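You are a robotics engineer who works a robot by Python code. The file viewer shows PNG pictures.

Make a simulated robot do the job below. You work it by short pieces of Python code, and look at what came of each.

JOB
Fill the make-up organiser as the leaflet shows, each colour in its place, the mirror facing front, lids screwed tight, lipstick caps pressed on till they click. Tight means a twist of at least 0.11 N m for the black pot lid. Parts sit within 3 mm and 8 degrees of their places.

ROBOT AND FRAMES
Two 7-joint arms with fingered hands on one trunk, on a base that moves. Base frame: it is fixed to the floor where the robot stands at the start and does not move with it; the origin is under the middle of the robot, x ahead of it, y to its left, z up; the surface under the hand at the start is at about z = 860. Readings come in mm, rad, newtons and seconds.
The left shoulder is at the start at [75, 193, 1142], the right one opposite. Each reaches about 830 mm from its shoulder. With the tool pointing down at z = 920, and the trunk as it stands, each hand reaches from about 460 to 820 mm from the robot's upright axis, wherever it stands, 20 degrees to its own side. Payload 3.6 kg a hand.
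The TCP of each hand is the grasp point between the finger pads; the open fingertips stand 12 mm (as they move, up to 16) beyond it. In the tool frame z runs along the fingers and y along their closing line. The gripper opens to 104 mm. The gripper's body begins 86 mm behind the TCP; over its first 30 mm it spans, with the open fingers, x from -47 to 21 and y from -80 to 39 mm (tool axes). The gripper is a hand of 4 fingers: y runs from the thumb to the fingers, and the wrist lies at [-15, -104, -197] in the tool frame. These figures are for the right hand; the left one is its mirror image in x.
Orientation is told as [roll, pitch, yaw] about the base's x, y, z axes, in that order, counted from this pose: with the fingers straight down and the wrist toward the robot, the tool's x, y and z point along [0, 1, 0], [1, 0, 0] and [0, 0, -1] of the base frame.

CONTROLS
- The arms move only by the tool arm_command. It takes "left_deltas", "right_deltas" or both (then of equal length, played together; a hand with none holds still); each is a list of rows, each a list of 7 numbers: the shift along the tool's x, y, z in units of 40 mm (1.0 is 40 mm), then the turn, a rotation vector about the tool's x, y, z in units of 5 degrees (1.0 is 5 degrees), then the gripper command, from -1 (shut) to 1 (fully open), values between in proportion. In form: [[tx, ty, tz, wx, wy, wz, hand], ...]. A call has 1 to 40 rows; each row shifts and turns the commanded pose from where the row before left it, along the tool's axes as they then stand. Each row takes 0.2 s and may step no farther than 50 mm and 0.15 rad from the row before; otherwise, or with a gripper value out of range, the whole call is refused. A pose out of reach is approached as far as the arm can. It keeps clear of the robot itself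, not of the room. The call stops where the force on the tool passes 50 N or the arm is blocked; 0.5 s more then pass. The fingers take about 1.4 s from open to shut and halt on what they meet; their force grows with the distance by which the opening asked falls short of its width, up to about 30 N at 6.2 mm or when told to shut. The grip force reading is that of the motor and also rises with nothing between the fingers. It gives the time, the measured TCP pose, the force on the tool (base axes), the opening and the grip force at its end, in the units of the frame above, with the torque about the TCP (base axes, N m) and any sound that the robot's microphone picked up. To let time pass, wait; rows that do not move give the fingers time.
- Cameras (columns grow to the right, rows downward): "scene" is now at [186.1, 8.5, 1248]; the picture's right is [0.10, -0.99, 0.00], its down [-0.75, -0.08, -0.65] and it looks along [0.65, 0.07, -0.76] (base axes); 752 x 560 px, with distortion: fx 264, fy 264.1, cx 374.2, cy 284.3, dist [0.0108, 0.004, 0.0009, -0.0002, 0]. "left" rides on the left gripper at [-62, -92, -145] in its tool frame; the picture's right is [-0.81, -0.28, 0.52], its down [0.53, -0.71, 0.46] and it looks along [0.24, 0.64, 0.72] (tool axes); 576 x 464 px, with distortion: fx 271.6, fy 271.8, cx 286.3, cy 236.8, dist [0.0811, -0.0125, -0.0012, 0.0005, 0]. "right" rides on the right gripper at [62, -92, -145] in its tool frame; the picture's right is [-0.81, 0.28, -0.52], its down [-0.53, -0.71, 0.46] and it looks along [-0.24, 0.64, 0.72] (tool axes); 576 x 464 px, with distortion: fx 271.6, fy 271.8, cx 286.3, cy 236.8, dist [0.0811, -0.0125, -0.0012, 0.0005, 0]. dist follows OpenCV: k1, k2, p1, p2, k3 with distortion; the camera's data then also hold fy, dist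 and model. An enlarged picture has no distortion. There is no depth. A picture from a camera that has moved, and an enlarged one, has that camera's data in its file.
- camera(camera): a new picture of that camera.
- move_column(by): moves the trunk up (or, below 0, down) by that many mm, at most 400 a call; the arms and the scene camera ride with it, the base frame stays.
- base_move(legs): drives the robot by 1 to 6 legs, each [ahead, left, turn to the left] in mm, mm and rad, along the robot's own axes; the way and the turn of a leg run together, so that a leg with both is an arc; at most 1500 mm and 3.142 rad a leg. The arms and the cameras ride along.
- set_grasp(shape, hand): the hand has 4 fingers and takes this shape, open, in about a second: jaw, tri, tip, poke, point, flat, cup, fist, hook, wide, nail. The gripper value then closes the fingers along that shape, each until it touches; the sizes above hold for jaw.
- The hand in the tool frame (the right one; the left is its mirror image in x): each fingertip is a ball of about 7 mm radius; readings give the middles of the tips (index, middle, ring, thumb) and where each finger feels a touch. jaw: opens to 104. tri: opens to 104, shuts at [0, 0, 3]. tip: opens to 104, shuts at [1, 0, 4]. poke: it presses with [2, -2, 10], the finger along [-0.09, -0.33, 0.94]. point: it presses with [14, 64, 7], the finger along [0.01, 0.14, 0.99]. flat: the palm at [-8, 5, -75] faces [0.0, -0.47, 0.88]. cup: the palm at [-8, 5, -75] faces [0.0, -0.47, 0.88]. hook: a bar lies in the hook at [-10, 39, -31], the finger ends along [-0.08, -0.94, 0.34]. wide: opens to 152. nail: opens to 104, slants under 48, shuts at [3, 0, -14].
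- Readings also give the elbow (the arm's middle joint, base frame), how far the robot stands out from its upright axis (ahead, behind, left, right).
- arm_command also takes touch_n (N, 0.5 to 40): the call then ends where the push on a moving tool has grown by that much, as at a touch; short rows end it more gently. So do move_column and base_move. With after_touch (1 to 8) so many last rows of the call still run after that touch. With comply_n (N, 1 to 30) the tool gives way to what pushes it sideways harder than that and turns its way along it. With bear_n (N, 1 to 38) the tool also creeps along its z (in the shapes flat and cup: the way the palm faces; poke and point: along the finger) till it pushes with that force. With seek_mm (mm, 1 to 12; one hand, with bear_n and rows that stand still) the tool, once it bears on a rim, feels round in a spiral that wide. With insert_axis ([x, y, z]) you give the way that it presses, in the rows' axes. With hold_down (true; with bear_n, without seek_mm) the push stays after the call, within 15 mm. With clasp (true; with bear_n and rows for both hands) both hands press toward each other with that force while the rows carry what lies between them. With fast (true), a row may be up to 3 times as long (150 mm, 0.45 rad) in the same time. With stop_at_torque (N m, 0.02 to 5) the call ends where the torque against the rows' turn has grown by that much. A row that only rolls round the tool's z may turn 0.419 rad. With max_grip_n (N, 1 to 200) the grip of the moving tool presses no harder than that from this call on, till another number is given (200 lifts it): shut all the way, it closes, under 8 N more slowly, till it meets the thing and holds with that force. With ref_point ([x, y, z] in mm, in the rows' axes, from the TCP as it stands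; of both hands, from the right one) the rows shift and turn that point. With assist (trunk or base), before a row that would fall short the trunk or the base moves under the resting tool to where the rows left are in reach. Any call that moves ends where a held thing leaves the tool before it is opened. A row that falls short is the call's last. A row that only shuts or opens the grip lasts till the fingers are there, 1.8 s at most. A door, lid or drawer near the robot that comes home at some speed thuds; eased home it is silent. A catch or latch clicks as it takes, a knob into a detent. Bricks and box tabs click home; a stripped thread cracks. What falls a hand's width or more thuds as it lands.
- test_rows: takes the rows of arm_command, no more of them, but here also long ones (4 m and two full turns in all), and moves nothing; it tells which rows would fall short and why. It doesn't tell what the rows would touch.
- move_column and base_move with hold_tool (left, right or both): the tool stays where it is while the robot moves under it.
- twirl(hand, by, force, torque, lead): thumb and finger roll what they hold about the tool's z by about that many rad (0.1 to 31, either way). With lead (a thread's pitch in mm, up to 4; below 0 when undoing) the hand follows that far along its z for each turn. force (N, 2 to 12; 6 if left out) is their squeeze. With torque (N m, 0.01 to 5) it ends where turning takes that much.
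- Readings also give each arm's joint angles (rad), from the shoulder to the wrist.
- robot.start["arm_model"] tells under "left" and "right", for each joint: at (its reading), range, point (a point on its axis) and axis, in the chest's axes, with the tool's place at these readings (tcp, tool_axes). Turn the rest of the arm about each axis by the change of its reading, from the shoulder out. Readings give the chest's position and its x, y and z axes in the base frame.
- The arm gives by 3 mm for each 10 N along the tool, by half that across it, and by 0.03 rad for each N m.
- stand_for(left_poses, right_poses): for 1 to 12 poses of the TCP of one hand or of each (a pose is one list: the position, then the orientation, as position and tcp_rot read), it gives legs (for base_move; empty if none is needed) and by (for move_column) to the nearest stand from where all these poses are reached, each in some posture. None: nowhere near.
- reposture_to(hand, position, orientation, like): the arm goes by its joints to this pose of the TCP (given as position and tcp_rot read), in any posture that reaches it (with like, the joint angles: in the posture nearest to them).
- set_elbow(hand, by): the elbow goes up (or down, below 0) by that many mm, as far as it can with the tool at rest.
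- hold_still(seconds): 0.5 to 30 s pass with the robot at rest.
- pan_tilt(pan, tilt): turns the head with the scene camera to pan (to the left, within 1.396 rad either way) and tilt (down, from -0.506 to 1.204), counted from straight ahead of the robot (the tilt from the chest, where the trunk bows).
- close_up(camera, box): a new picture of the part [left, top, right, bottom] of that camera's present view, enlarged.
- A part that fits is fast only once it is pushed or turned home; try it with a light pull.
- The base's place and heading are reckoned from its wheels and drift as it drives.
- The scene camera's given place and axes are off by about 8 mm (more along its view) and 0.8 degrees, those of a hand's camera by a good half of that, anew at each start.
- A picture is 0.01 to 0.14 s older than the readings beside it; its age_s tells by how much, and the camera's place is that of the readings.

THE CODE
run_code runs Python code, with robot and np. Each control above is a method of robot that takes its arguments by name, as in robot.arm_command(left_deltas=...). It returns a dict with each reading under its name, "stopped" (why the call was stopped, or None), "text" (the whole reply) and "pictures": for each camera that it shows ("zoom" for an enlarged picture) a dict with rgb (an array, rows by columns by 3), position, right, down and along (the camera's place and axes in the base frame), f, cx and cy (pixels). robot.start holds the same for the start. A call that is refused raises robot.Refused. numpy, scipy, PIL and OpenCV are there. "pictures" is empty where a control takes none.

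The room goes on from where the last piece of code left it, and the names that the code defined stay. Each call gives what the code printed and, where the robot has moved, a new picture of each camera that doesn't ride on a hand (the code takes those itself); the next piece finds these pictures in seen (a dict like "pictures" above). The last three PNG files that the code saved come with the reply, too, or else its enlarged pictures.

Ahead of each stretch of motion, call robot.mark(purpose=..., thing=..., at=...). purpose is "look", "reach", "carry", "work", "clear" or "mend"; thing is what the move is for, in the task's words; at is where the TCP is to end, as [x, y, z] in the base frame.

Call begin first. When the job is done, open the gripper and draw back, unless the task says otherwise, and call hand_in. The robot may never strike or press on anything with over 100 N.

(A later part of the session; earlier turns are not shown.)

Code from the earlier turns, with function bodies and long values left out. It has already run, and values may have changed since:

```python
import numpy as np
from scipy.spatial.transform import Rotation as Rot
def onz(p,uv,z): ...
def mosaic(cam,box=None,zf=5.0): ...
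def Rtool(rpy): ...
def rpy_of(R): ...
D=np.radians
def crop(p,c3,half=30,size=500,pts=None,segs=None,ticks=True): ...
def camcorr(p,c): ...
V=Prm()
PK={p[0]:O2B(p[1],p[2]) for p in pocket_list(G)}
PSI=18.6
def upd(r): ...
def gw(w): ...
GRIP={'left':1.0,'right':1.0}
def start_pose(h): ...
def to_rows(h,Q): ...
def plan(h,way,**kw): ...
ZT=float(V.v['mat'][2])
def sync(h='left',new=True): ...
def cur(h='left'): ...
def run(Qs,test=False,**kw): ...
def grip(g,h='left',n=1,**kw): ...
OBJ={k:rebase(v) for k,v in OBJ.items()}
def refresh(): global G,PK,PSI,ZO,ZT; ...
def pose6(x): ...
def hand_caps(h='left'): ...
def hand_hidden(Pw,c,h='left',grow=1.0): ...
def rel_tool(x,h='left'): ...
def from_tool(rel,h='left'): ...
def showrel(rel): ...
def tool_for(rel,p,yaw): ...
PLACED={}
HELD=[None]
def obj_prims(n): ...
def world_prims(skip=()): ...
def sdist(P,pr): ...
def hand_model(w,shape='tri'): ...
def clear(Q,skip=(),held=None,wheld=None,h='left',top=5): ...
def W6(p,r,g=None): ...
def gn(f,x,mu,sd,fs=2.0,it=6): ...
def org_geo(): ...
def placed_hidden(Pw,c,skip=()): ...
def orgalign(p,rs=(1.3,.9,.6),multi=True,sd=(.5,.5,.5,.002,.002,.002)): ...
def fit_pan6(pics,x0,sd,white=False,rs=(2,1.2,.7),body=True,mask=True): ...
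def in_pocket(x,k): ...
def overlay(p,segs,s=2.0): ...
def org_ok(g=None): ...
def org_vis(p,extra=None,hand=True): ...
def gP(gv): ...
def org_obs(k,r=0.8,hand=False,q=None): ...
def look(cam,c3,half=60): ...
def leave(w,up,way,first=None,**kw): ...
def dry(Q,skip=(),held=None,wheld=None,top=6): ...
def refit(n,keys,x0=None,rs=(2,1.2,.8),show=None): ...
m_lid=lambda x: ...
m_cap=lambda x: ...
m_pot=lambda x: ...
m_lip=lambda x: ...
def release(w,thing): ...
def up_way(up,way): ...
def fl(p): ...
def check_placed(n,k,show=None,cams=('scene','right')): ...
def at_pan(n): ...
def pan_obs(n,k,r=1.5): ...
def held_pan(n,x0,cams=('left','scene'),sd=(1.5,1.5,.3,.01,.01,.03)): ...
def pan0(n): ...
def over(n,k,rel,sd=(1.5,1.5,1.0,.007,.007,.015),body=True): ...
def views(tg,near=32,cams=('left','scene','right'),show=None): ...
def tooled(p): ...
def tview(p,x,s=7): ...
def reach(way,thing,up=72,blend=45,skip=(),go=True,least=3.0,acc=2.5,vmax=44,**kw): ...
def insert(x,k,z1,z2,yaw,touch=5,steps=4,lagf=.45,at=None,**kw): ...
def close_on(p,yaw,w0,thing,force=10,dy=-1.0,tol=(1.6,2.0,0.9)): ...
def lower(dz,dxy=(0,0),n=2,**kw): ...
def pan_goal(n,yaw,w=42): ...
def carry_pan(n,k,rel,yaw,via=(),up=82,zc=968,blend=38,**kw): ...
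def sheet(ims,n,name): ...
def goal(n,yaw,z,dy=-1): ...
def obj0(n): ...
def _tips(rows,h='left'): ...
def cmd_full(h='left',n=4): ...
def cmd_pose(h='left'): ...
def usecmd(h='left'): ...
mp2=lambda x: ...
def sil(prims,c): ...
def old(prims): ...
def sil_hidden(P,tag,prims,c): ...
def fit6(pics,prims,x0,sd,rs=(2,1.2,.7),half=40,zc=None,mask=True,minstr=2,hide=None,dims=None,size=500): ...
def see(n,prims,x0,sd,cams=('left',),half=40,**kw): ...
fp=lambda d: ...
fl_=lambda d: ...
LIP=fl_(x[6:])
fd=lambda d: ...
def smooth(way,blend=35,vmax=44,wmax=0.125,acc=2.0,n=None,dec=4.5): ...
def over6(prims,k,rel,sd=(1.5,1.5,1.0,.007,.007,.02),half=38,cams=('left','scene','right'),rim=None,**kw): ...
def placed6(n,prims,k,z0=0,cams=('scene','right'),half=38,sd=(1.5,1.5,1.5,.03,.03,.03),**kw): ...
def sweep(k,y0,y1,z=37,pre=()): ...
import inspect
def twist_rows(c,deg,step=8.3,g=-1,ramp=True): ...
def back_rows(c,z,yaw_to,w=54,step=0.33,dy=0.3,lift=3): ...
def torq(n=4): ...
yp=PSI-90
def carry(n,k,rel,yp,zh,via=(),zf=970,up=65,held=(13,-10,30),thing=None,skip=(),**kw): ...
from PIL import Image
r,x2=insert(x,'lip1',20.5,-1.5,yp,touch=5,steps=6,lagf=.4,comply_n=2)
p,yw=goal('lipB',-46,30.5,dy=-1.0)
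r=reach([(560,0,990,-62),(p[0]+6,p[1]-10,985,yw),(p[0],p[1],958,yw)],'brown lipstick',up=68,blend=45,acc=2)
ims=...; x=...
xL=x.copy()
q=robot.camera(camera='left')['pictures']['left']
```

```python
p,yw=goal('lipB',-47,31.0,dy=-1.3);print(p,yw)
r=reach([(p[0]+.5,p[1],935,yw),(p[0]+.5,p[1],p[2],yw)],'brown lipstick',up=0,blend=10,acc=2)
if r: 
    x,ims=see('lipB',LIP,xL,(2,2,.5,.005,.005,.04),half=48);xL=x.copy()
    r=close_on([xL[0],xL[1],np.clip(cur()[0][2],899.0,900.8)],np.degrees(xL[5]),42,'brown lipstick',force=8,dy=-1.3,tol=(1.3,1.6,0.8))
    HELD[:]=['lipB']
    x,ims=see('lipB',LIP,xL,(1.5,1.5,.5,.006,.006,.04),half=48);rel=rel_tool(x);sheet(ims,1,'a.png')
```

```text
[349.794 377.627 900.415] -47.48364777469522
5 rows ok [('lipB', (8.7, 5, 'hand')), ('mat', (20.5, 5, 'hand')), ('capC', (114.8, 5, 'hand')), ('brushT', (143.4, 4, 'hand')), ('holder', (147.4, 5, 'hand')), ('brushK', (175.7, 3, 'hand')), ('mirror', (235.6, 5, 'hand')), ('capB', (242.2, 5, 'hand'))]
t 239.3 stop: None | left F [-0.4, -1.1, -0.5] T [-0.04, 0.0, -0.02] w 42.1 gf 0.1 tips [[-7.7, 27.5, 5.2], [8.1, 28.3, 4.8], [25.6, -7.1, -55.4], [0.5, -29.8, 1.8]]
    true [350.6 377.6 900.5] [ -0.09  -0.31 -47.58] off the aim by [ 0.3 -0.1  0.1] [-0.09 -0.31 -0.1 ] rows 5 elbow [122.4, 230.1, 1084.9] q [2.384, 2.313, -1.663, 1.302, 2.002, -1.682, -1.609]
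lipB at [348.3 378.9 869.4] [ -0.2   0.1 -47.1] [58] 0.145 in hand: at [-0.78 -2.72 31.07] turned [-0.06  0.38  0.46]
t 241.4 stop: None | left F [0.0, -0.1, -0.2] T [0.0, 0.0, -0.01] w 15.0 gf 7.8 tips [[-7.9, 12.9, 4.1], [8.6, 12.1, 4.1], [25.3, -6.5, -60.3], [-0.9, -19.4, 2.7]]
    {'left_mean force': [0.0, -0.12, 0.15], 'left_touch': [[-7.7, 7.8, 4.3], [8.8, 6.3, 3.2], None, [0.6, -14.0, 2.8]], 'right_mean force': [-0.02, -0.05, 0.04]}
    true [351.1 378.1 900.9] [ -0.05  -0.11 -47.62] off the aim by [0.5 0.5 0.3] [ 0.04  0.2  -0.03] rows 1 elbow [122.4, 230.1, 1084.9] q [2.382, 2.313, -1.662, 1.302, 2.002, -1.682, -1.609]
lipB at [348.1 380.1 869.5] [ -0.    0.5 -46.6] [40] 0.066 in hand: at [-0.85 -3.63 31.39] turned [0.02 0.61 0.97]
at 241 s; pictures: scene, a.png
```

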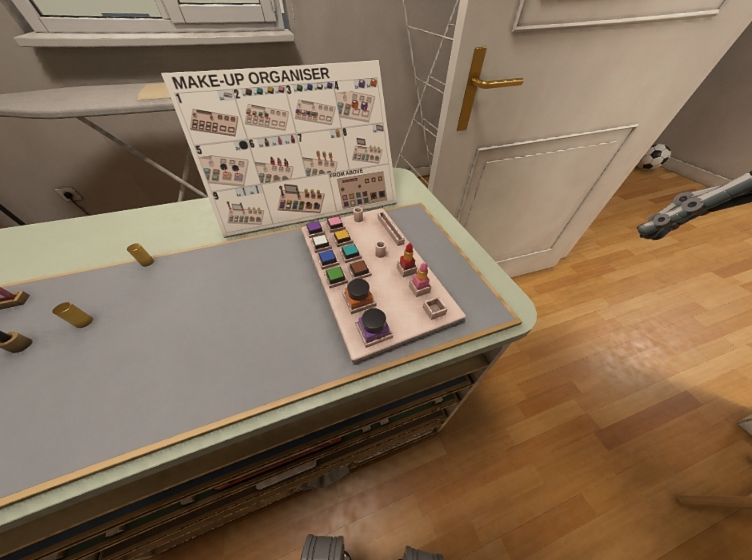

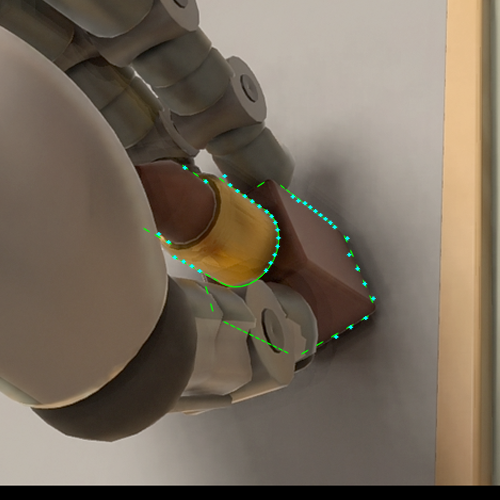

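```python
r=carry('lipB','lip2',rel,yp,23.5,via=[(545,10,985,-62)],zf=980,up=68,thing='brown lipstick')
if r:
    x,ims=over6(LIP,'lip2',rel,sd=(2,2,1.0,.015,.015,.04),half=48,cams=('scene','right'),rs=(3,2,1.2,.7));sheet(ims,2,'a.png')
```

```text
24 rows ok [('mat', (3.8, 1, 'hand')), ('lip2', (8.9, 24, 'hand')), ('lipP', (19.0, 24, 'hand')), ('lip1', (24.1, 24, 'hand')), ('plate', (24.8, 24, 'hand')), ('lidB', (30.0, 19, 'hand')), ('lidA', (32.1, 18, 'hand')), ('potP', (35.9, 19, 'hand'))]
t 242.8 stop: stopped in row 5 (left hand): the held thing left the tool; the commanded pose is now the measured one | left F [-0.2, -0.1, -0.2] T [0.02, -0.02, 0.0] w 0.0 gf 0.1 tips [[-9.8, 6.3, 4.6], [9.1, 4.3, 3.2], [24.8, -6.5, -55.9], [0.2, -9.4, 3.1]]
    {'stopped in row 5 (left hand)': 'the held thing left the tool; the commanded pose is now the measured one'}
    true [372.2 329.9 971. ] [  0.14   0.33 -49.32] off the aim by [-211.4  695.7   30.7] [ 0.15  0.94 22.77] rows 24 elbow [107.6, 230.5, 1099.5] q [2.321, 2.342, -1.485, 1.573, 2.053, -1.717, -1.358]
   scene [ 0.   0.1 -0.  -0.1  0.  -0. ] 14 0.097
Traceback (most recent call last):
  File "code130", line 3, in <module>
    x,ims=over6(LIP,'lip2',rel,sd=(2,2,1.0,.015,.015,.04),half=48,cams=('scene','right'),rs=(3,2,1.2,.7));sheet(ims,2,'a.png')
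          ~~~~~^^^^^^^^^^^^^^^^^^^^^^^^^^^^^^^^^^^^^^^^^^^^^^^^^^^^^^^^^^^^^^^^^^^^^^^^^^^^^^^^^^^^^^^^^^
TypeError: 'NoneType' object is not iterable
at 243 s; pictures: scene, 2813_zoom.png
```

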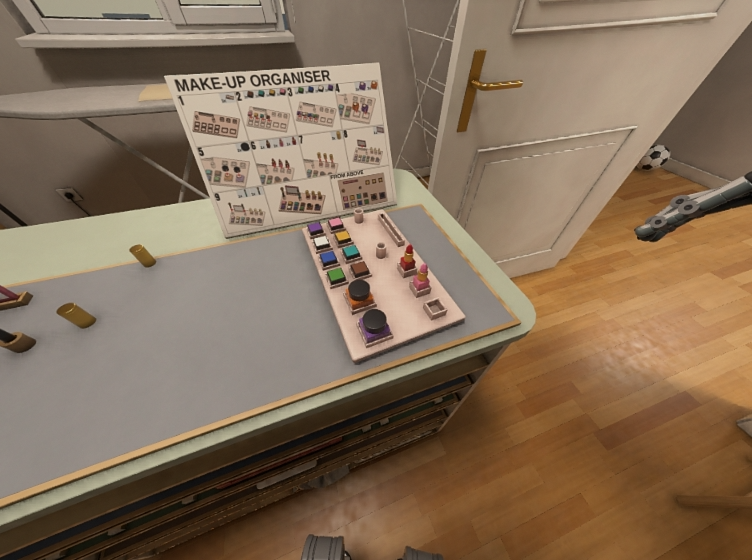

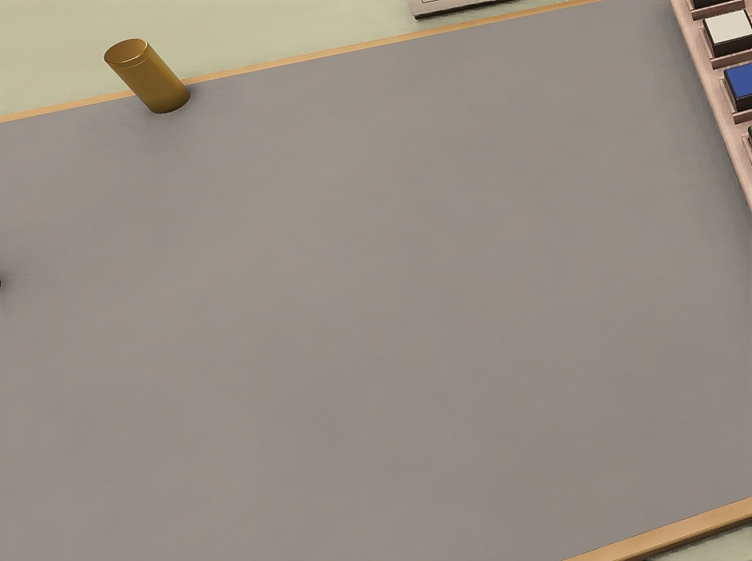

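```python
HELD[:]=[None]
print([ (k,v) for k,v in r.items() if 'sound' in k or 'heard' in k]);print(r['text'][:260])
q=robot.camera(camera='left')['pictures']['left'];Image.fromarray(q['rgb']).resize((1152,928),Image.LANCZOS).save('a.png')
```

```text
[]
t: 242.8
left_position: [374.9, 329.9, 971.0]
left_tcp_rot: [0.002, 0.005, -0.861]
left_wrist_force: [-0.2, -0.1, -0.2]
left_torque: [0.02, -0.02, 0.0]
left_grip_width: 0.0
left_grasp_force: 0.1
left_shape: tri
left_fingertips: [[-9.8, 6.3, 4.6], [9.1, 4.3, 3.
at 243 s; pictures: a.png
```

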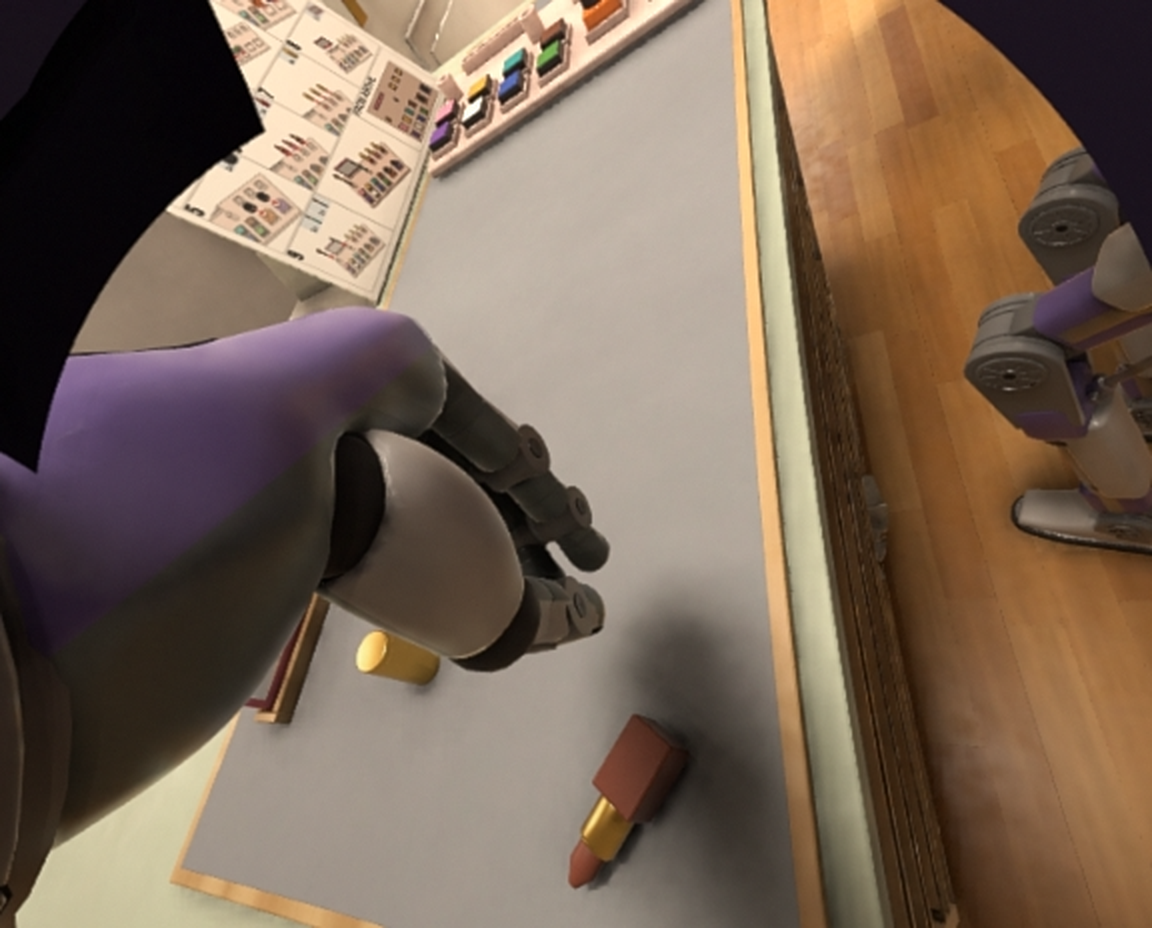

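```python
pl=look('left',np.array([380,420,ZT+10]),half=70)
ql=robot.camera(camera='left')['pictures']['left']
print(type(pl), pl.keys() if isinstance(pl,dict) else '')
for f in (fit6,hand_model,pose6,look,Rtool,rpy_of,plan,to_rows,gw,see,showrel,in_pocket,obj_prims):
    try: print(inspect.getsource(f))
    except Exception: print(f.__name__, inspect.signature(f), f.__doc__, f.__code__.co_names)
c=camcorr(ql,V.v['left']) if 'left' in V.v else ql
print(onz(c,np.array([[637/2,715/2],[670/2,738/2],[595/2,785/2],[625/2,818/2]]),ZT+20.8),onz(c,np.array([[578/2,882/2]]),ZT+10.4))
```

```text
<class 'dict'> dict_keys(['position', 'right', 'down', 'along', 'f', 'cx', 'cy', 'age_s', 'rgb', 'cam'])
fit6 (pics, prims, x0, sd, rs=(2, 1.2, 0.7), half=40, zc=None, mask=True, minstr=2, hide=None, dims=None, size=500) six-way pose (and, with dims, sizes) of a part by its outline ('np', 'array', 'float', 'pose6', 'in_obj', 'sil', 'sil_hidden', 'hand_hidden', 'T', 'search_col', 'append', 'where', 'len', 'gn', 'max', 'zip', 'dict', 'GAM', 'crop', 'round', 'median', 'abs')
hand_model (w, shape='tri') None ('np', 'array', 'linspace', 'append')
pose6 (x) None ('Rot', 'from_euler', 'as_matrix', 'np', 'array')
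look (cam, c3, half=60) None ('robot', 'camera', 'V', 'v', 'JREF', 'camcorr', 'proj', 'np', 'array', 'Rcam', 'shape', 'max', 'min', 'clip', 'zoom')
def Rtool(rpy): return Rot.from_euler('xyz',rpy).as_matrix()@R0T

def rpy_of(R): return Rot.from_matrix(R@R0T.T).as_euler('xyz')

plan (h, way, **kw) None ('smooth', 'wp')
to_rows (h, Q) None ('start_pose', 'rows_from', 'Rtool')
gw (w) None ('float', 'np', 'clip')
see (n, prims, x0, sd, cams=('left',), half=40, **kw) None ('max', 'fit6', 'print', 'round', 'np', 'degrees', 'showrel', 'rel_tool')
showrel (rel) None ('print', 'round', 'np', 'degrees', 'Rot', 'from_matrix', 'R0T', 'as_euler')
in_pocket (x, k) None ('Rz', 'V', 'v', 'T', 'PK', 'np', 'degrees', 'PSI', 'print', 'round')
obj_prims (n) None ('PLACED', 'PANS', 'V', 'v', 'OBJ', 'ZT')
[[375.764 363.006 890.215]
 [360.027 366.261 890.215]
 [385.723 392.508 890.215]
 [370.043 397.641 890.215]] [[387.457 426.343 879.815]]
at 243 s; pictures: 2819_zoom.png
```

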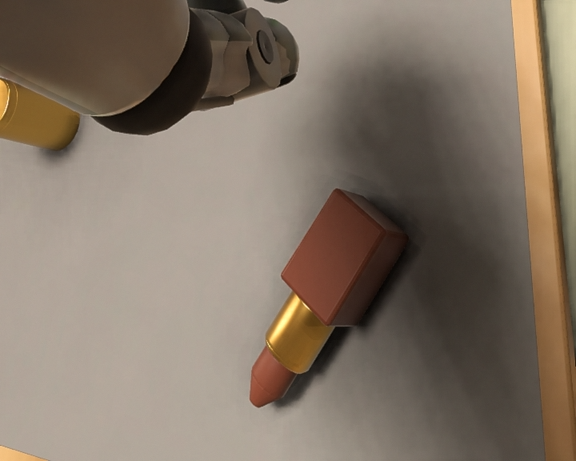

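```python
hd=np.arctan2(426.3-364.6,387.5-367)
x0=np.r_[366.5,365,ZT+10.4,-np.pi/2,0,hd-np.pi/2]
pl=look('left',np.array([376,393,ZT+10]),half=55)
xl,ims=fit6([pl],LIP,x0,(3,3,.4,.01,.01,.1),rs=(4,2.5,1.5,.8),half=50,zc=32)
print(xl[:3],np.degrees(xl[3:]));sheet(ims,1,'a.png')
print(hand_model(30).shape, hand_model(30).round(0).tolist())
```

```text
Traceback (most recent call last):
  File "code133", line 4, in <module>
    xl,ims=fit6([pl],LIP,x0,(3,3,.4,.01,.01,.1),rs=(4,2.5,1.5,.8),half=50,zc=32)
    ^^^^^^
ValueError: too many values to unpack (expected 2)
at 243 s; pictures: 2822_zoom.png
```

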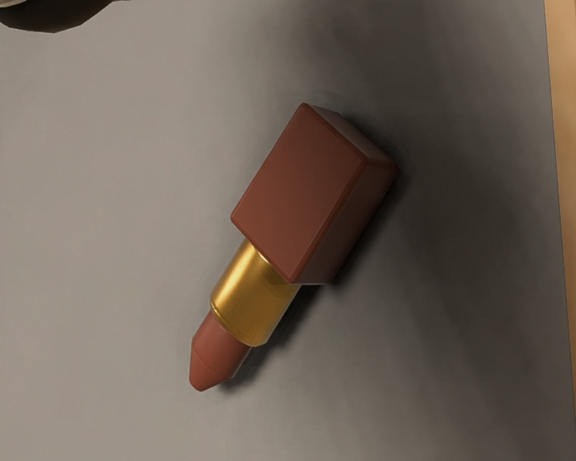

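```python
o=fit6([pl],LIP,x0,(3,3,.4,.01,.01,.1),rs=(4,2.5,1.5,.8),half=50,zc=32);print([type(a) for a in o])
xl=o[0];ims=[a for a in o if isinstance(a,list) and len(a) and isinstance(a[0],np.ndarray)][0]
print(xl[:3],np.degrees(xl[3:]),o[2:]if len(o)>3 else o[2] if not isinstance(o[2],list) or not isinstance(o[2][0],np.ndarray) else o[1]);sheet(ims,1,'a.png')
H=hand_model(30);print(type(H),np.shape(H) if isinstance(H,np.ndarray) else [np.shape(a) for a in H])
print(np.round(H).tolist() if isinstance(H,np.ndarray) and len(H)<90 else '')
```

```text
[<class 'numpy.ndarray'>, <class 'list'>, <class 'float'>, <class 'list'>]
[368.283 365.968 880.042] [-89.5     0.329 -18.518] (0.084, [array([[[178, 169, 161],
        [179, 170, 161],
        [178, 169, 160],
        ...,
        [130, 122, 115],
        [130, 122, 115],
        [130, 122, 115]],

       [[178, 169, 161],
        [179, 169, 161],
        [178, 170, 161],
        ...,
        [130, 122, 115],
        [130, 123, 115],
        [130, 123, 115]],

       [[178, 169, 161],
        [179, 169, 161],
        [177, 169, 161],
        ...,
        [130, 123, 115],
        [130, 123, 115],
        [130, 122, 115]],

       ...,

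       [[  0,   0,   0],
        [  0,   0,   0],
        [  0,   0,   0],
        ...,
        [  0,   0,   0],
        [  0,   0,   0],
        [  0,   0,   0]],

       [[  0,   0,   0],
        [  0,   0,   0],
        [  0,   0,   0],
        ...,
        [  0,   0,   0],
        [  0,   0,   0],
        [  0,   0,   0]],

       [[  0,   0,   0],
        [  0,   0,   0],
        [  0,   0,   0],
        ...,
        [  0,   0,   0],
        [  0,   0,   0],
        [  0,   0,   0]]], shape=(500, 500, 3), dtype=uint8)])
<class 'tuple'> [(90, 3), (90,)]
at 243 s; pictures: a.png
```

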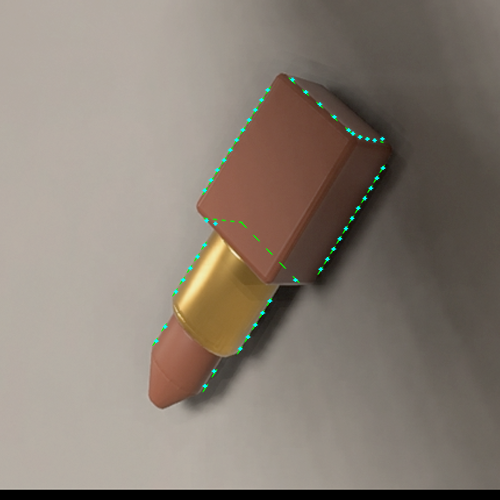

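```python
Rl=pose6(xl)[0] if isinstance(pose6(xl),tuple) else None
print([np.shape(a) for a in pose6(xl)])
Rl=Rot.from_euler('xyz',xl[3:]).as_matrix();av=Rl[:,2];print(av)
cor=np.array([[sx*10.4,sy*10.4,z] for z in(0,32) for sx,sy in((1,1),(1,-1),(-1,-1),(-1,1))])@Rl.T+xl[:3]
segs=[cor[[0,1,2,3,0]],cor[[4,5,6,7,4]]]+[cor[[i,i+4]] for i in range(4)]+[np.array([xl[:3],xl[:3]+68*av])]
Image.fromarray(crop(pl,xl[:3]+30*av,half=45,size=700,segs=segs,ticks=False)).save('a.png')
pg=xl[:3]+21*av;ywl=np.degrees(xl[5]);print(pg,ywl)
def short(t): return t if t=='ok' else str(t)[:330]
for al in (45,40,35,30):
    usecmd();be=90-al
    pk=PK['lip2']+[0,0,21]
    Q=np.array([[pg[0],pg[1],940,-D(al),0,D(ywl),0],[*pg,-D(al),0,D(ywl),0],[pg[0],pg[1],960,-D(al),0,D(ywl),0],[540,50,1000,D(10),0,D(-50),0],[pk[0],pk[1],970,D(be),0,D(yp),0],[*pk,D(be),0,D(yp),0]])
    print(al,short(run({'left':Q},test=True)))
sync(new=False)
```

```text
[(3, 3), (3,)]
[0.318 0.948 0.009]
[374.953 385.88  880.226] -18.517706298083585
45 [('left hand would fall short', 'row 1, 2, 3, 5, 6 (row 1: joint 6 at its end (1 is at the shoulder); short by 7.0 mm and 0.105 rad; another posture of the arm reaches the last pose; with assist the robot looks for a place from which the rows are in reach)')]
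40 [('left hand would fall short', 'row 2, 5, 6 (row 2: joint 3, 6 at its end (1 is at the shoulder); short by 30.0 mm and 0.0 rad; another posture of the arm reaches the last pose; with assist the robot looks for a place from which the rows are in reach)')]
35 [('left hand would fall short', 'row 5, 6 (row 5: joint 4 at its end (1 is at the shoulder); short by 387.0 mm and 0.803 rad; another posture of the arm reaches the last pose; with assist the robot looks for a place from which the rows are in reach)')]
30 [('left hand would fall short', 'row 5, 6 (row 5: joint 4 at its end (1 is at the shoulder); short by 388.0 mm and 0.873 rad; another posture of the arm reaches the last pose; with assist the robot looks for a place from which the rows are in reach)')]
at 243 s; pictures: scene, a.png
```

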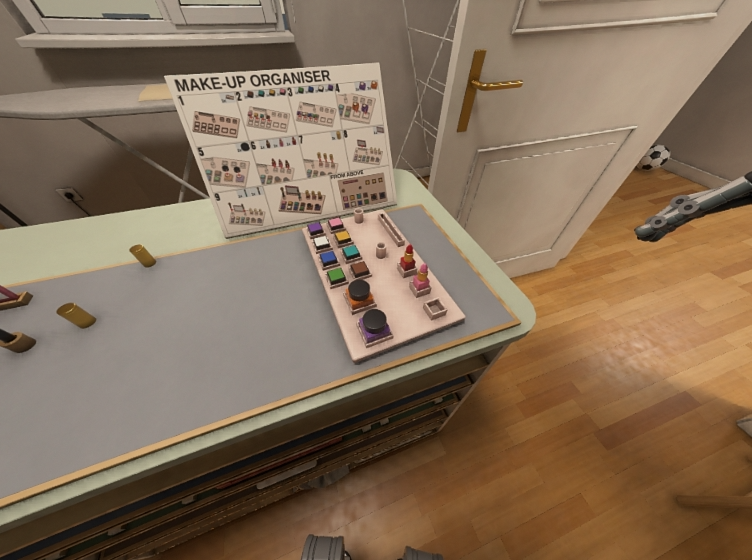

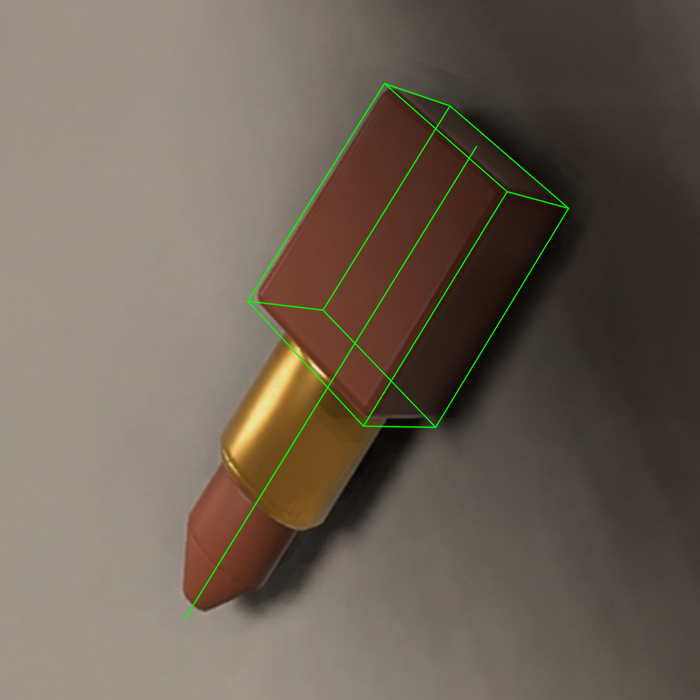

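```python
import re
def short(t):
    if t=='ok': return t
    s=str(t);m=re.search(r"'(row [^;]*;[^;]*)",s);return m.group(1) if m else s[:200]
usecmd()
for al in (45,40,35,30,25):
    Q=np.array([[pg[0],pg[1],940,-D(al),0,D(ywl),0],[*pg,-D(al),0,D(ywl),0]])
    print('pick A',al,short(run({'left':Q},test=True)))
    Q=np.array([[pg[0],pg[1],970,0,0,D(-120),0],[pg[0],pg[1],940,D(al),0,D(ywl-180),0],[*pg,D(al),0,D(ywl-180),0]])
    print('pick B',al,short(run({'left':Q},test=True)))
pk=PK['lip2']+[0,0,21]
for sg in (1,-1):
  for yw in (19,-71,-161):
    for be in (45,55,60,65):
        Q=np.array([[560,50,1000,0,0,D(-50),0],[600,-200,1000,0,0,D((yw-50)/2),0],[pk[0],pk[1],990,sg*D(be/2),0,D(yw),0],[pk[0],pk[1],960,sg*D(be),0,D(yw),0],[*pk,sg*D(be),0,D(yw),0]])
        print('place',sg,yw,be,short(run({'left':Q},test=True)))
sync(new=False)
```

```text
pick A 45 row 1, 2 (row 1: joint 6 at its end (1 is at the shoulder); short by 7.0 mm and 0.105 rad
pick B 45 row 2, 3 (row 2: joint 6, 7 at its end (1 is at the shoulder); short by 26.0 mm and 1.379 rad
pick A 40 row 2 (row 2: joint 3, 6 at its end (1 is at the shoulder); short by 30.0 mm and 0.0 rad
pick B 40 row 2, 3 (row 2: joint 6, 7 at its end (1 is at the shoulder); short by 26.0 mm and 1.344 rad
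pick A 35 ok
pick B 35 row 2, 3 (row 2: joint 6, 7 at its end (1 is at the shoulder); short by 26.0 mm and 1.292 rad
pick A 30 ok
pick B 30 row 2, 3 (row 2: joint 6, 7 at its end (1 is at the shoulder); short by 25.0 mm and 1.257 rad
pick A 25 ok
pick B 25 row 2, 3 (row 2: joint 6, 7 at its end (1 is at the shoulder); short by 25.0 mm and 1.204 rad
place 1 19 45 [('left hand would fall short', "row 4, 5 (row 4: the arm would meet the robot's body; short by 9.0 mm and 0.14 rad; no clear posture reaches the last pose from here; it does with the base -71.0 mm ah
place 1 19 55 [('left hand would fall short', "row 4, 5 (row 4: the arm would meet the robot's body; short by 19.0 mm and 0.297 rad; no clear posture reaches the last pose from here; it does with the base 0.0 mm ah
place 1 19 60 [('left hand would fall short', "row 4, 5 (row 4: the arm would meet the robot's body; short by 22.0 mm and 0.384 rad; no clear posture reaches the last pose from here; it does with the base 0.0 mm ah
place 1 19 65 [('left hand would fall short', "row 4, 5 (row 4: the arm would meet the robot's body; short by 24.0 mm and 0.454 rad; no clear posture reaches the last pose from here; it does with the base 0.0 mm ah
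place 1 -71 45 ok
place 1 -71 55 ok
place 1 -71 60 ok
place 1 -71 65 ok
place 1 -161 45 ok
place 1 -161 55 ok
place 1 -161 60 ok
place 1 -161 65 ok
place -1 19 45 ok
place -1 19 55 ok
place -1 19 60 ok
place -1 19 65 ok
place -1 -71 45 ok
place -1 -71 55 ok
place -1 -71 60 ok
place -1 -71 65 ok
place -1 -161 45 row 4, 5 (row 4: joint 6 at its end (1 is at the shoulder); short by 25.0 mm and 0.332 rad
place -1 -161 55 row 3, 4, 5 (row 3: joint 6 at its end (1 is at the shoulder); short by 5.0 mm and 0.035 rad
place -1 -161 60 row 3, 4, 5 (row 3: joint 5, 6 at its end (1 is at the shoulder); short by 8.0 mm and 0.052 rad
place -1 -161 65 row 3, 4, 5 (row 3: joint 6 at its end (1 is at the shoulder); short by 15.0 mm and 0.105 rad
at 243 s; pictures: scene
```

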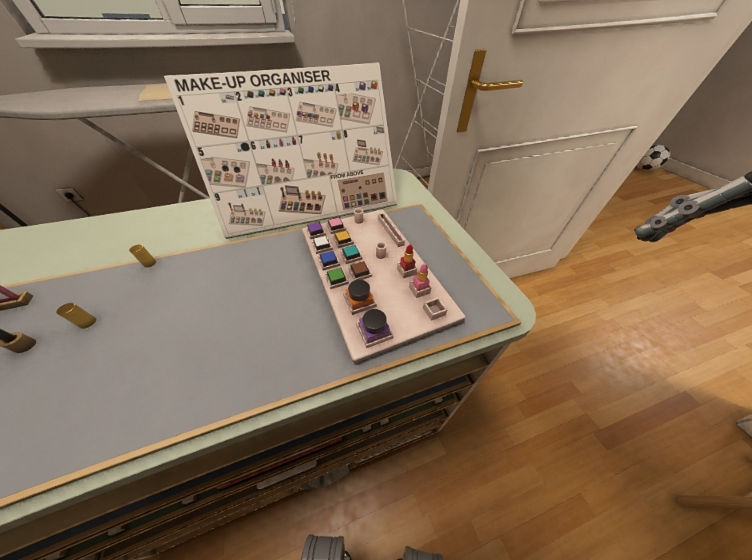

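```python
robot.mark(purpose='mend',thing='brown lipstick that slipped and lies on the mat',at=fl(pg))
r=robot.set_grasp(shape='tip',hand='left');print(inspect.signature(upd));upd(r);GRIP['left']=1.0;sync()
print({k:r[k] for k in r if k.startswith('left') and k[5:8] in('fin','gri','sha','pos')})
q=robot.camera(camera='left')['pictures']['left'];Image.fromarray(q['rgb']).resize((1152,928),Image.LANCZOS).save('a.png')
P_,R_=hand_model(30);print(np.c_[P_,R_].round(0).astype(int).tolist())
```

```text
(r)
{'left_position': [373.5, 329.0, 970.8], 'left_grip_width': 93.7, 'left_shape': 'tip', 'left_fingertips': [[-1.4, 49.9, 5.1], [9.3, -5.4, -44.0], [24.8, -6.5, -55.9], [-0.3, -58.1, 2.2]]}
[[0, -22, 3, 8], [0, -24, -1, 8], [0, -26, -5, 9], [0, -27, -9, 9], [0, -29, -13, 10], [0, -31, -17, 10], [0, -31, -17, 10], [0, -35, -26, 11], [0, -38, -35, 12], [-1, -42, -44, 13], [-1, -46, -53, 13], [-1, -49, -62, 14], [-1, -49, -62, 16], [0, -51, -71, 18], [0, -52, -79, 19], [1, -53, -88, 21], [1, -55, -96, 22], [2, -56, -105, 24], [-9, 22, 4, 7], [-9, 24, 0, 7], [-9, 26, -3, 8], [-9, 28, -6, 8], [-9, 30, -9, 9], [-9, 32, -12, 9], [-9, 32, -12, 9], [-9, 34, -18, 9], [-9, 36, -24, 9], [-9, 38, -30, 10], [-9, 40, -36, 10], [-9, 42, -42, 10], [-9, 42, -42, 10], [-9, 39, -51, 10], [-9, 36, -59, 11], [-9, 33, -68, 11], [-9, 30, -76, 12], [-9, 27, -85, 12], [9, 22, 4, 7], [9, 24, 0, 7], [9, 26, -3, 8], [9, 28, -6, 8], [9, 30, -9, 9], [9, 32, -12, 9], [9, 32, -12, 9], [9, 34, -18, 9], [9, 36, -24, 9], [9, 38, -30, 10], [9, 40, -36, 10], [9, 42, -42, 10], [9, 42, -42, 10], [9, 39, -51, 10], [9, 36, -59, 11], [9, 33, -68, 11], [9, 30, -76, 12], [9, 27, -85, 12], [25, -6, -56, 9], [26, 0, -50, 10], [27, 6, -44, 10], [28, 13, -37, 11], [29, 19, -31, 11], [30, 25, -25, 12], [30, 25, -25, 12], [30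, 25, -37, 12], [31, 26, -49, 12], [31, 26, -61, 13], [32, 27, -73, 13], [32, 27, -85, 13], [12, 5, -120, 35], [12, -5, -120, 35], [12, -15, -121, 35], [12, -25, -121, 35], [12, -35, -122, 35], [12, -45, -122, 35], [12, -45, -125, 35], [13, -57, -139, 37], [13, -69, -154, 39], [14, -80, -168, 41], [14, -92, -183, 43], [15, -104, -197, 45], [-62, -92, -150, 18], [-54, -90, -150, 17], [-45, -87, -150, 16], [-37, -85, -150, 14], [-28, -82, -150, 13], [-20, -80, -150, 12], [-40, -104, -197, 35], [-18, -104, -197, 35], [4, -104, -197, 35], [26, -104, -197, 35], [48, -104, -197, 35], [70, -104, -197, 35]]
at 244 s; pictures: scene, a.png
```

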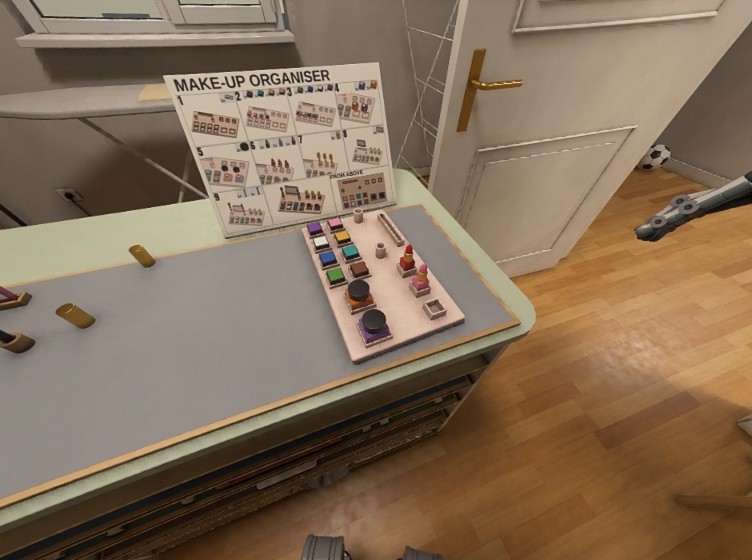

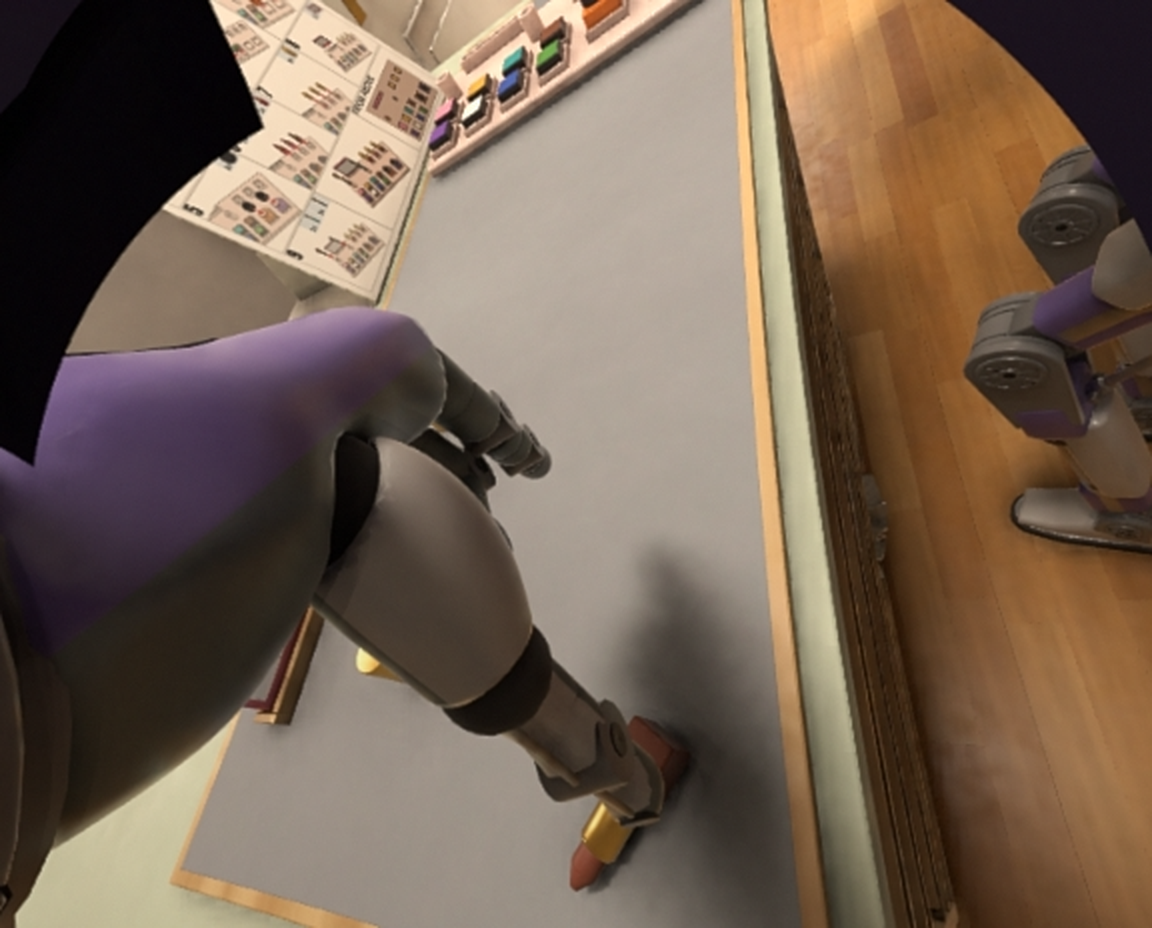

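```python
al=28;Rt=Rtool([-D(al),0,D(ywl)]);PIN=np.array([-0.7,-1.5,3.7])
pg=xl[:3]+20.5*av;pg[2]=ZT+11.0;tg=pg-Rt@PIN;print(tg)
def mreach(way,thing,purpose='mend',**kw):
    mk=robot.mark
    usecmd();up=kw.pop('up',0);go=kw.pop('go',True);least=kw.pop('least',3.0);rk=kw.pop('rk',{})
    Q=plan('left',up_way(up,way) if up else way,blend=kw.pop('blend',45),acc=kw.pop('acc',2),vmax=kw.pop('vmax',44))
    t=run({'left':Q},test=True);c=clear(Q,top=6,**kw);print(len(Q),'rows',short(t),c)
    c=[a for a in c if not(a[1][1]==1 and a[1][0]>-2.5)]
    if go and t=='ok' and c[0][1][0]>=least:
        robot.mark(purpose=purpose,thing=thing,at=fl(Q[-1,:3]));return run({'left':Q},**rk)
    print('NOT MOVED');sync(new=False);return None
r=mreach([(tg[0],tg[1],925,ywl,gw(44),(-D(al),0)),(tg[0],tg[1],tg[2]+5,ywl,gw(44),(-D(al),0))],'brown lipstick lying on the mat',skip=['lipB'],blend=20,least=1.5)
q=robot.camera(camera='left')['pictures']['left'];Image.fromarray(q['rgb']).resize((1152,928),Image.LANCZOS).save('a.png')
```

```text
[376.965 387.163 883.354]
11 rows ok [('mat', (4.6, 11, 'hand')), ('capC', (78.4, 11, 'hand')), ('brushT', (103.3, 5, 'hand')), ('holder', (117.2, 11, 'hand')), ('brushK', (123.8, 2, 'hand')), ('capB', (190.4, 1, 'hand'))]
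t 251.2 stop: None | left F [0.2, 0.2, -0.2] T [0.02, 0.02, 0.04] w 42.9 gf 0.0 tips [[-0.6, 28.8, 4.2], [8.8, -4.2, -47.9], [25.0, -7.3, -54.7], [0.0, -30.0, 2.8]]
    true [375.9 388.2 889.7] [-28.04   0.12 -18.57] off the aim by [-1.1  1.   1.3] [-0.04  0.12 -0.06] rows 11 elbow [191.9, 260.5, 1094.6] q [2.436, 2.065, -1.895, 0.815, 2.204, -1.73, -1.189]
at 251 s; pictures: scene, a.png
```

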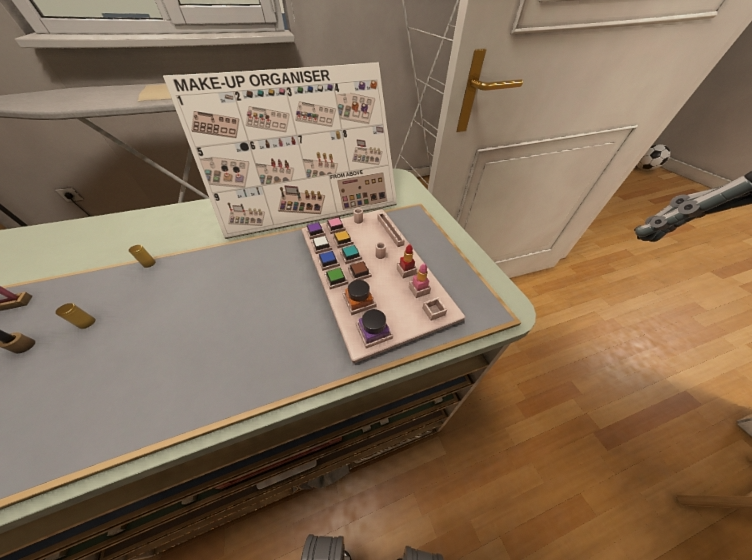

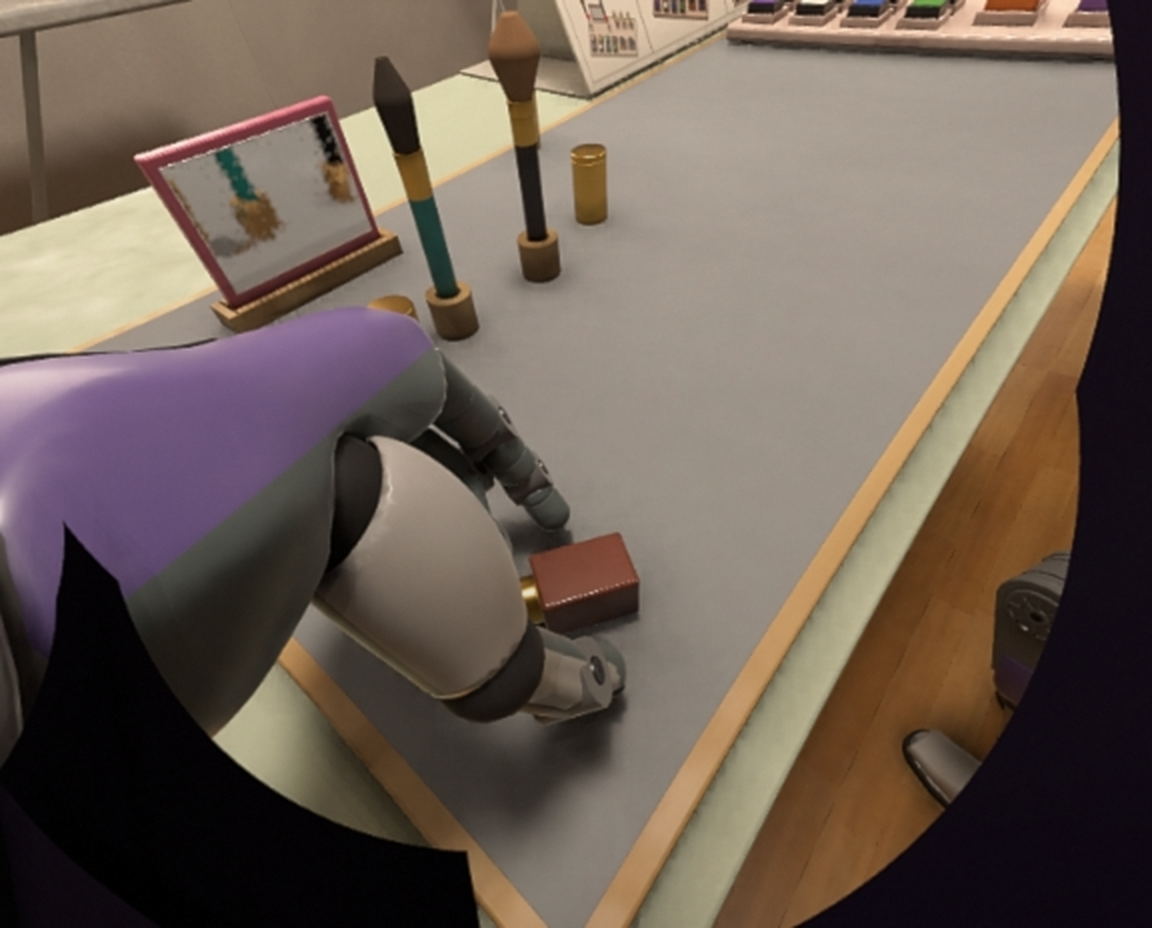

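```python
mM=mosaic('left',[50,0,320,190],zf=5.0);pl=look('left',pg,half=45)
raw=robot.camera(camera='left')['pictures']['left']
print(np.array(pl['position'])-np.array(raw['position']))
mM1=camcorr(mM,V.v['left']);print(mM1['position']-np.array(pl['position']))
o=fit6([pl],LIP,xl,(2,2,.3,.005,.005,.03),rs=(2.5,1.5,.8),half=40,zc=20);xl2=o[0];print(xl2[:3],np.degrees(xl2[3:]),o[1],o[2])
Rl=Rot.from_euler('xyz',xl2[3:]).as_matrix();av=Rl[:,2]
cor=np.array([[sx*10.4,sy*10.4,z] for z in(0,32) for sx,sy in((1,1),(1,-1),(-1,-1),(-1,1))])@Rl.T+xl2[:3]
segs=[cor[[0,1,2,3,0]],cor[[4,5,6,7,4]]]+[cor[[i,i+4]] for i in range(4)]
sheet([o[3][0],crop(pl,pg,half=35,size=500,segs=segs,ticks=False)],2,'a.png')
Image.fromarray(mM['rgb']).save('b.png')
```

```text
[ 1.11  -2.402 -4.096]
[0. 0. 0.]
[369.394 367.599 880.241] [-89.487   0.483 -18.841] [33] 0.132
at 251 s; pictures: a.png, b.png
```

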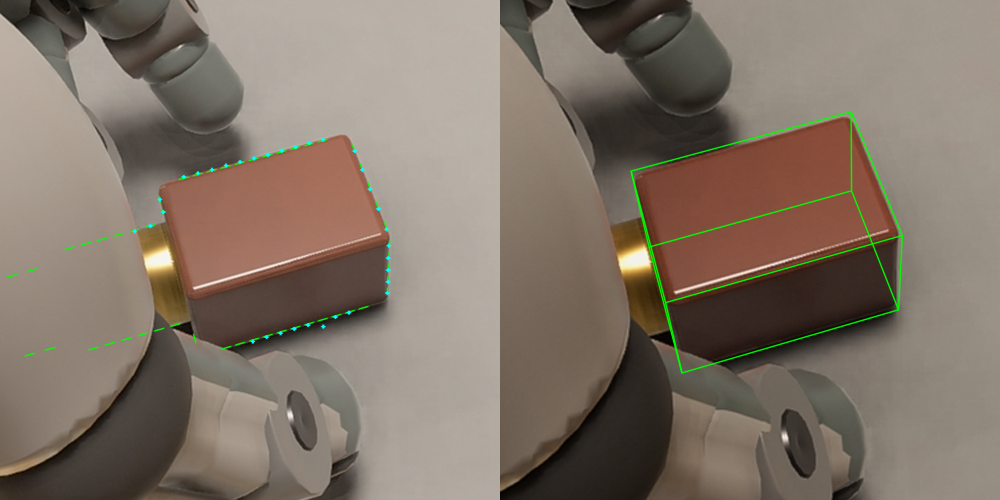

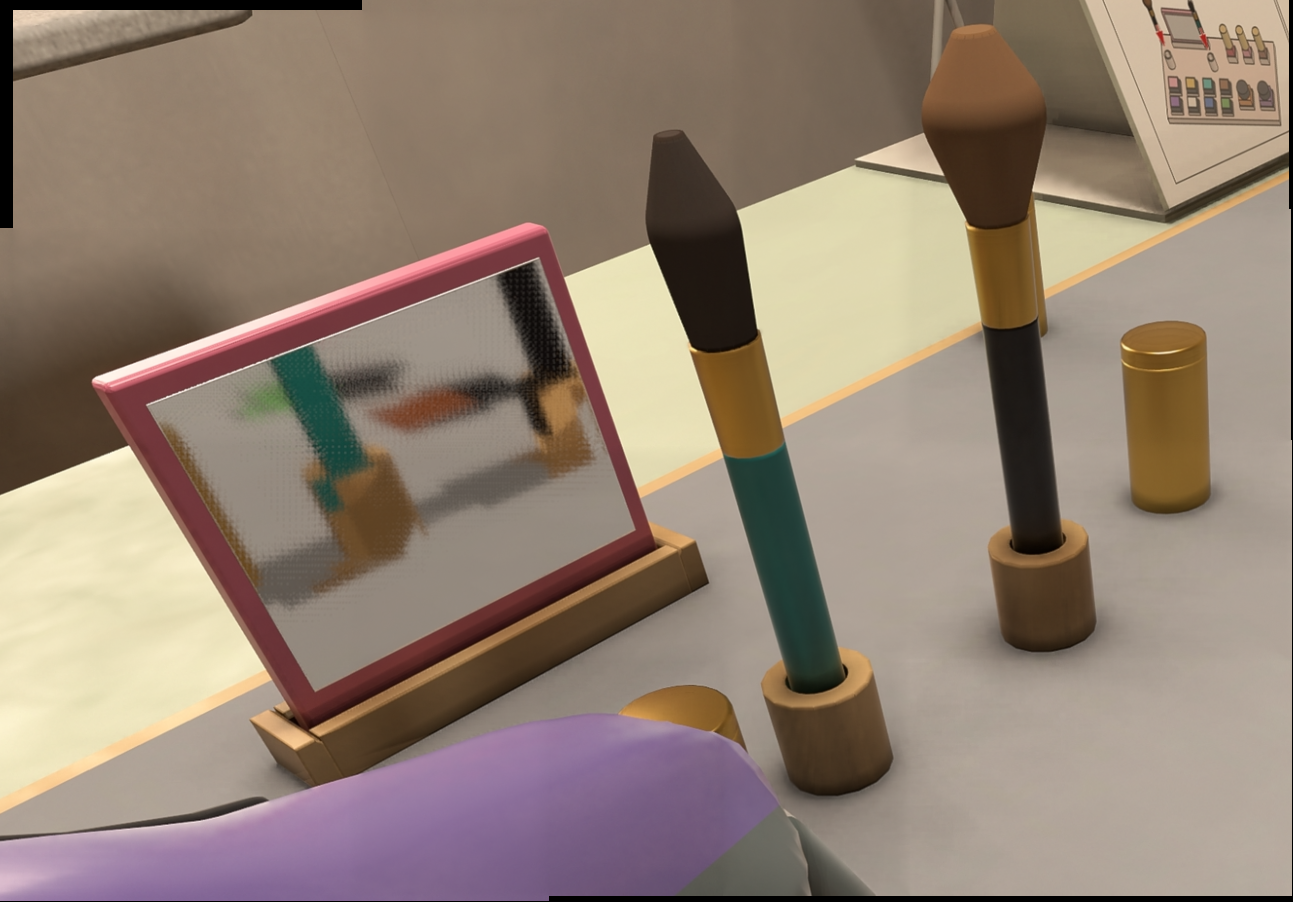

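```python
ywl=np.degrees(xl2[5]);Rt=Rtool([-D(al),0,D(ywl)]);pg=xl2[:3]+19.8*av;pg[2]=ZT+11.2;tg=pg-Rt@PIN;print(tg)
usecmd();s=start_pose('left');t=np.r_[tg,-D(al),0,D(ywl),gw(44)]
Q=np.array([s+(t-s)*0.7,t]);robot.mark(purpose='mend',thing='brown lipstick lying on the mat',at=fl(tg))
r=run({'left':Q},touch_n=4)
p_,e_=cur();pc=p_+Rtool(e_)@PIN;print('pinch centre in the part',(Rl.T@(pc-xl2[:3])).round(1))
pl=look('left',pg,half=45);o=fit6([pl],LIP,xl2,(2,2,.3,.005,.005,.03),rs=(2.5,1.5,.8),half=40,zc=20);xl3=o[0]
Rl=Rot.from_euler('xyz',xl3[3:]).as_matrix();d=Rl.T@(pc-xl3[:3]);print(xl3[:3],'pinch centre in the part',d.round(1))
if abs(d[0])<2.5 and abs(d[1])<2.2 and 16<d[2]<23:
    r=grip(-1,max_grip_n=10);HELD[:]=['lipB']
    pl=look('left',pg,half=45);o=fit6([pl],LIP,xl3,(2,2,.5,.02,.02,.05),rs=(2.5,1.5,.8),half=40,zc=20);x=o[0];rel=rel_tool(x);print(x[:3],np.degrees(x[3:]),o[1],o[2]);showrel(rel)
sheet(o[3],1,'a.png')
```

```text
[377.97  388.082 883.554]
t 251.9 stop: None | left F [-0.1, -0.1, 0.2] T [-0.03, 0.03, 0.03] w 42.9 gf 0.1 tips [[-0.6, 28.8, 4.2], [8.8, -4.2, -47.9], [25.0, -7.3, -54.7], [0.0, -30.0, 2.8]]
    true [377.1 388.9 884.8] [-28.12  -0.02 -18.57] off the aim by [-0.8  0.8  1.3] [-0.12 -0.02  0.27] rows 2 elbow [198.3, 259.0, 1093.9] q [2.454, 2.054, -1.922, 0.789, 2.204, -1.73, -1.206]
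pinch centre in the part [-1.1 -1.4 20.3]
[369.644 366.805 880.426] pinch centre in the part [-1.6 -1.2 21. ]
t 253.6 stop: None | left F [-0.2, 0.3, -1.5] T [0.03, 0.0, 0.0] w 14.5 gf 9.6 tips [[-0.4, 12.9, 4.0], [8.7, -2.9, -52.2], [24.9, -7.3, -60.2], [-0.1, -18.1, 3.1]]
    {'left_mean force': [0.25, -0.1, 0.19], 'left_touch': [[0.2, 7.4, 4.6], None, None, [0.2, -13.4, 3.8]], 'right_mean force': [-0.02, -0.01, 0.1]}
    true [377.4 388.8 884.2] [-28.09   0.03 -18.6 ] off the aim by [ 0.3 -0.1 -0.6] [ 0.02  0.05 -0.03] rows 1 elbow [198.3, 259.0, 1093.9] q [2.456, 2.053, -1.925, 0.789, 2.204, -1.728, -1.206]
[367.692 367.725 880.666] [-89.636   1.449 -19.788] [23] 0.052
in hand: at [-18.67  -2.49  13.99] turned [-61.53   1.81  -0.38]
at 254 s; pictures: scene, a.png
```

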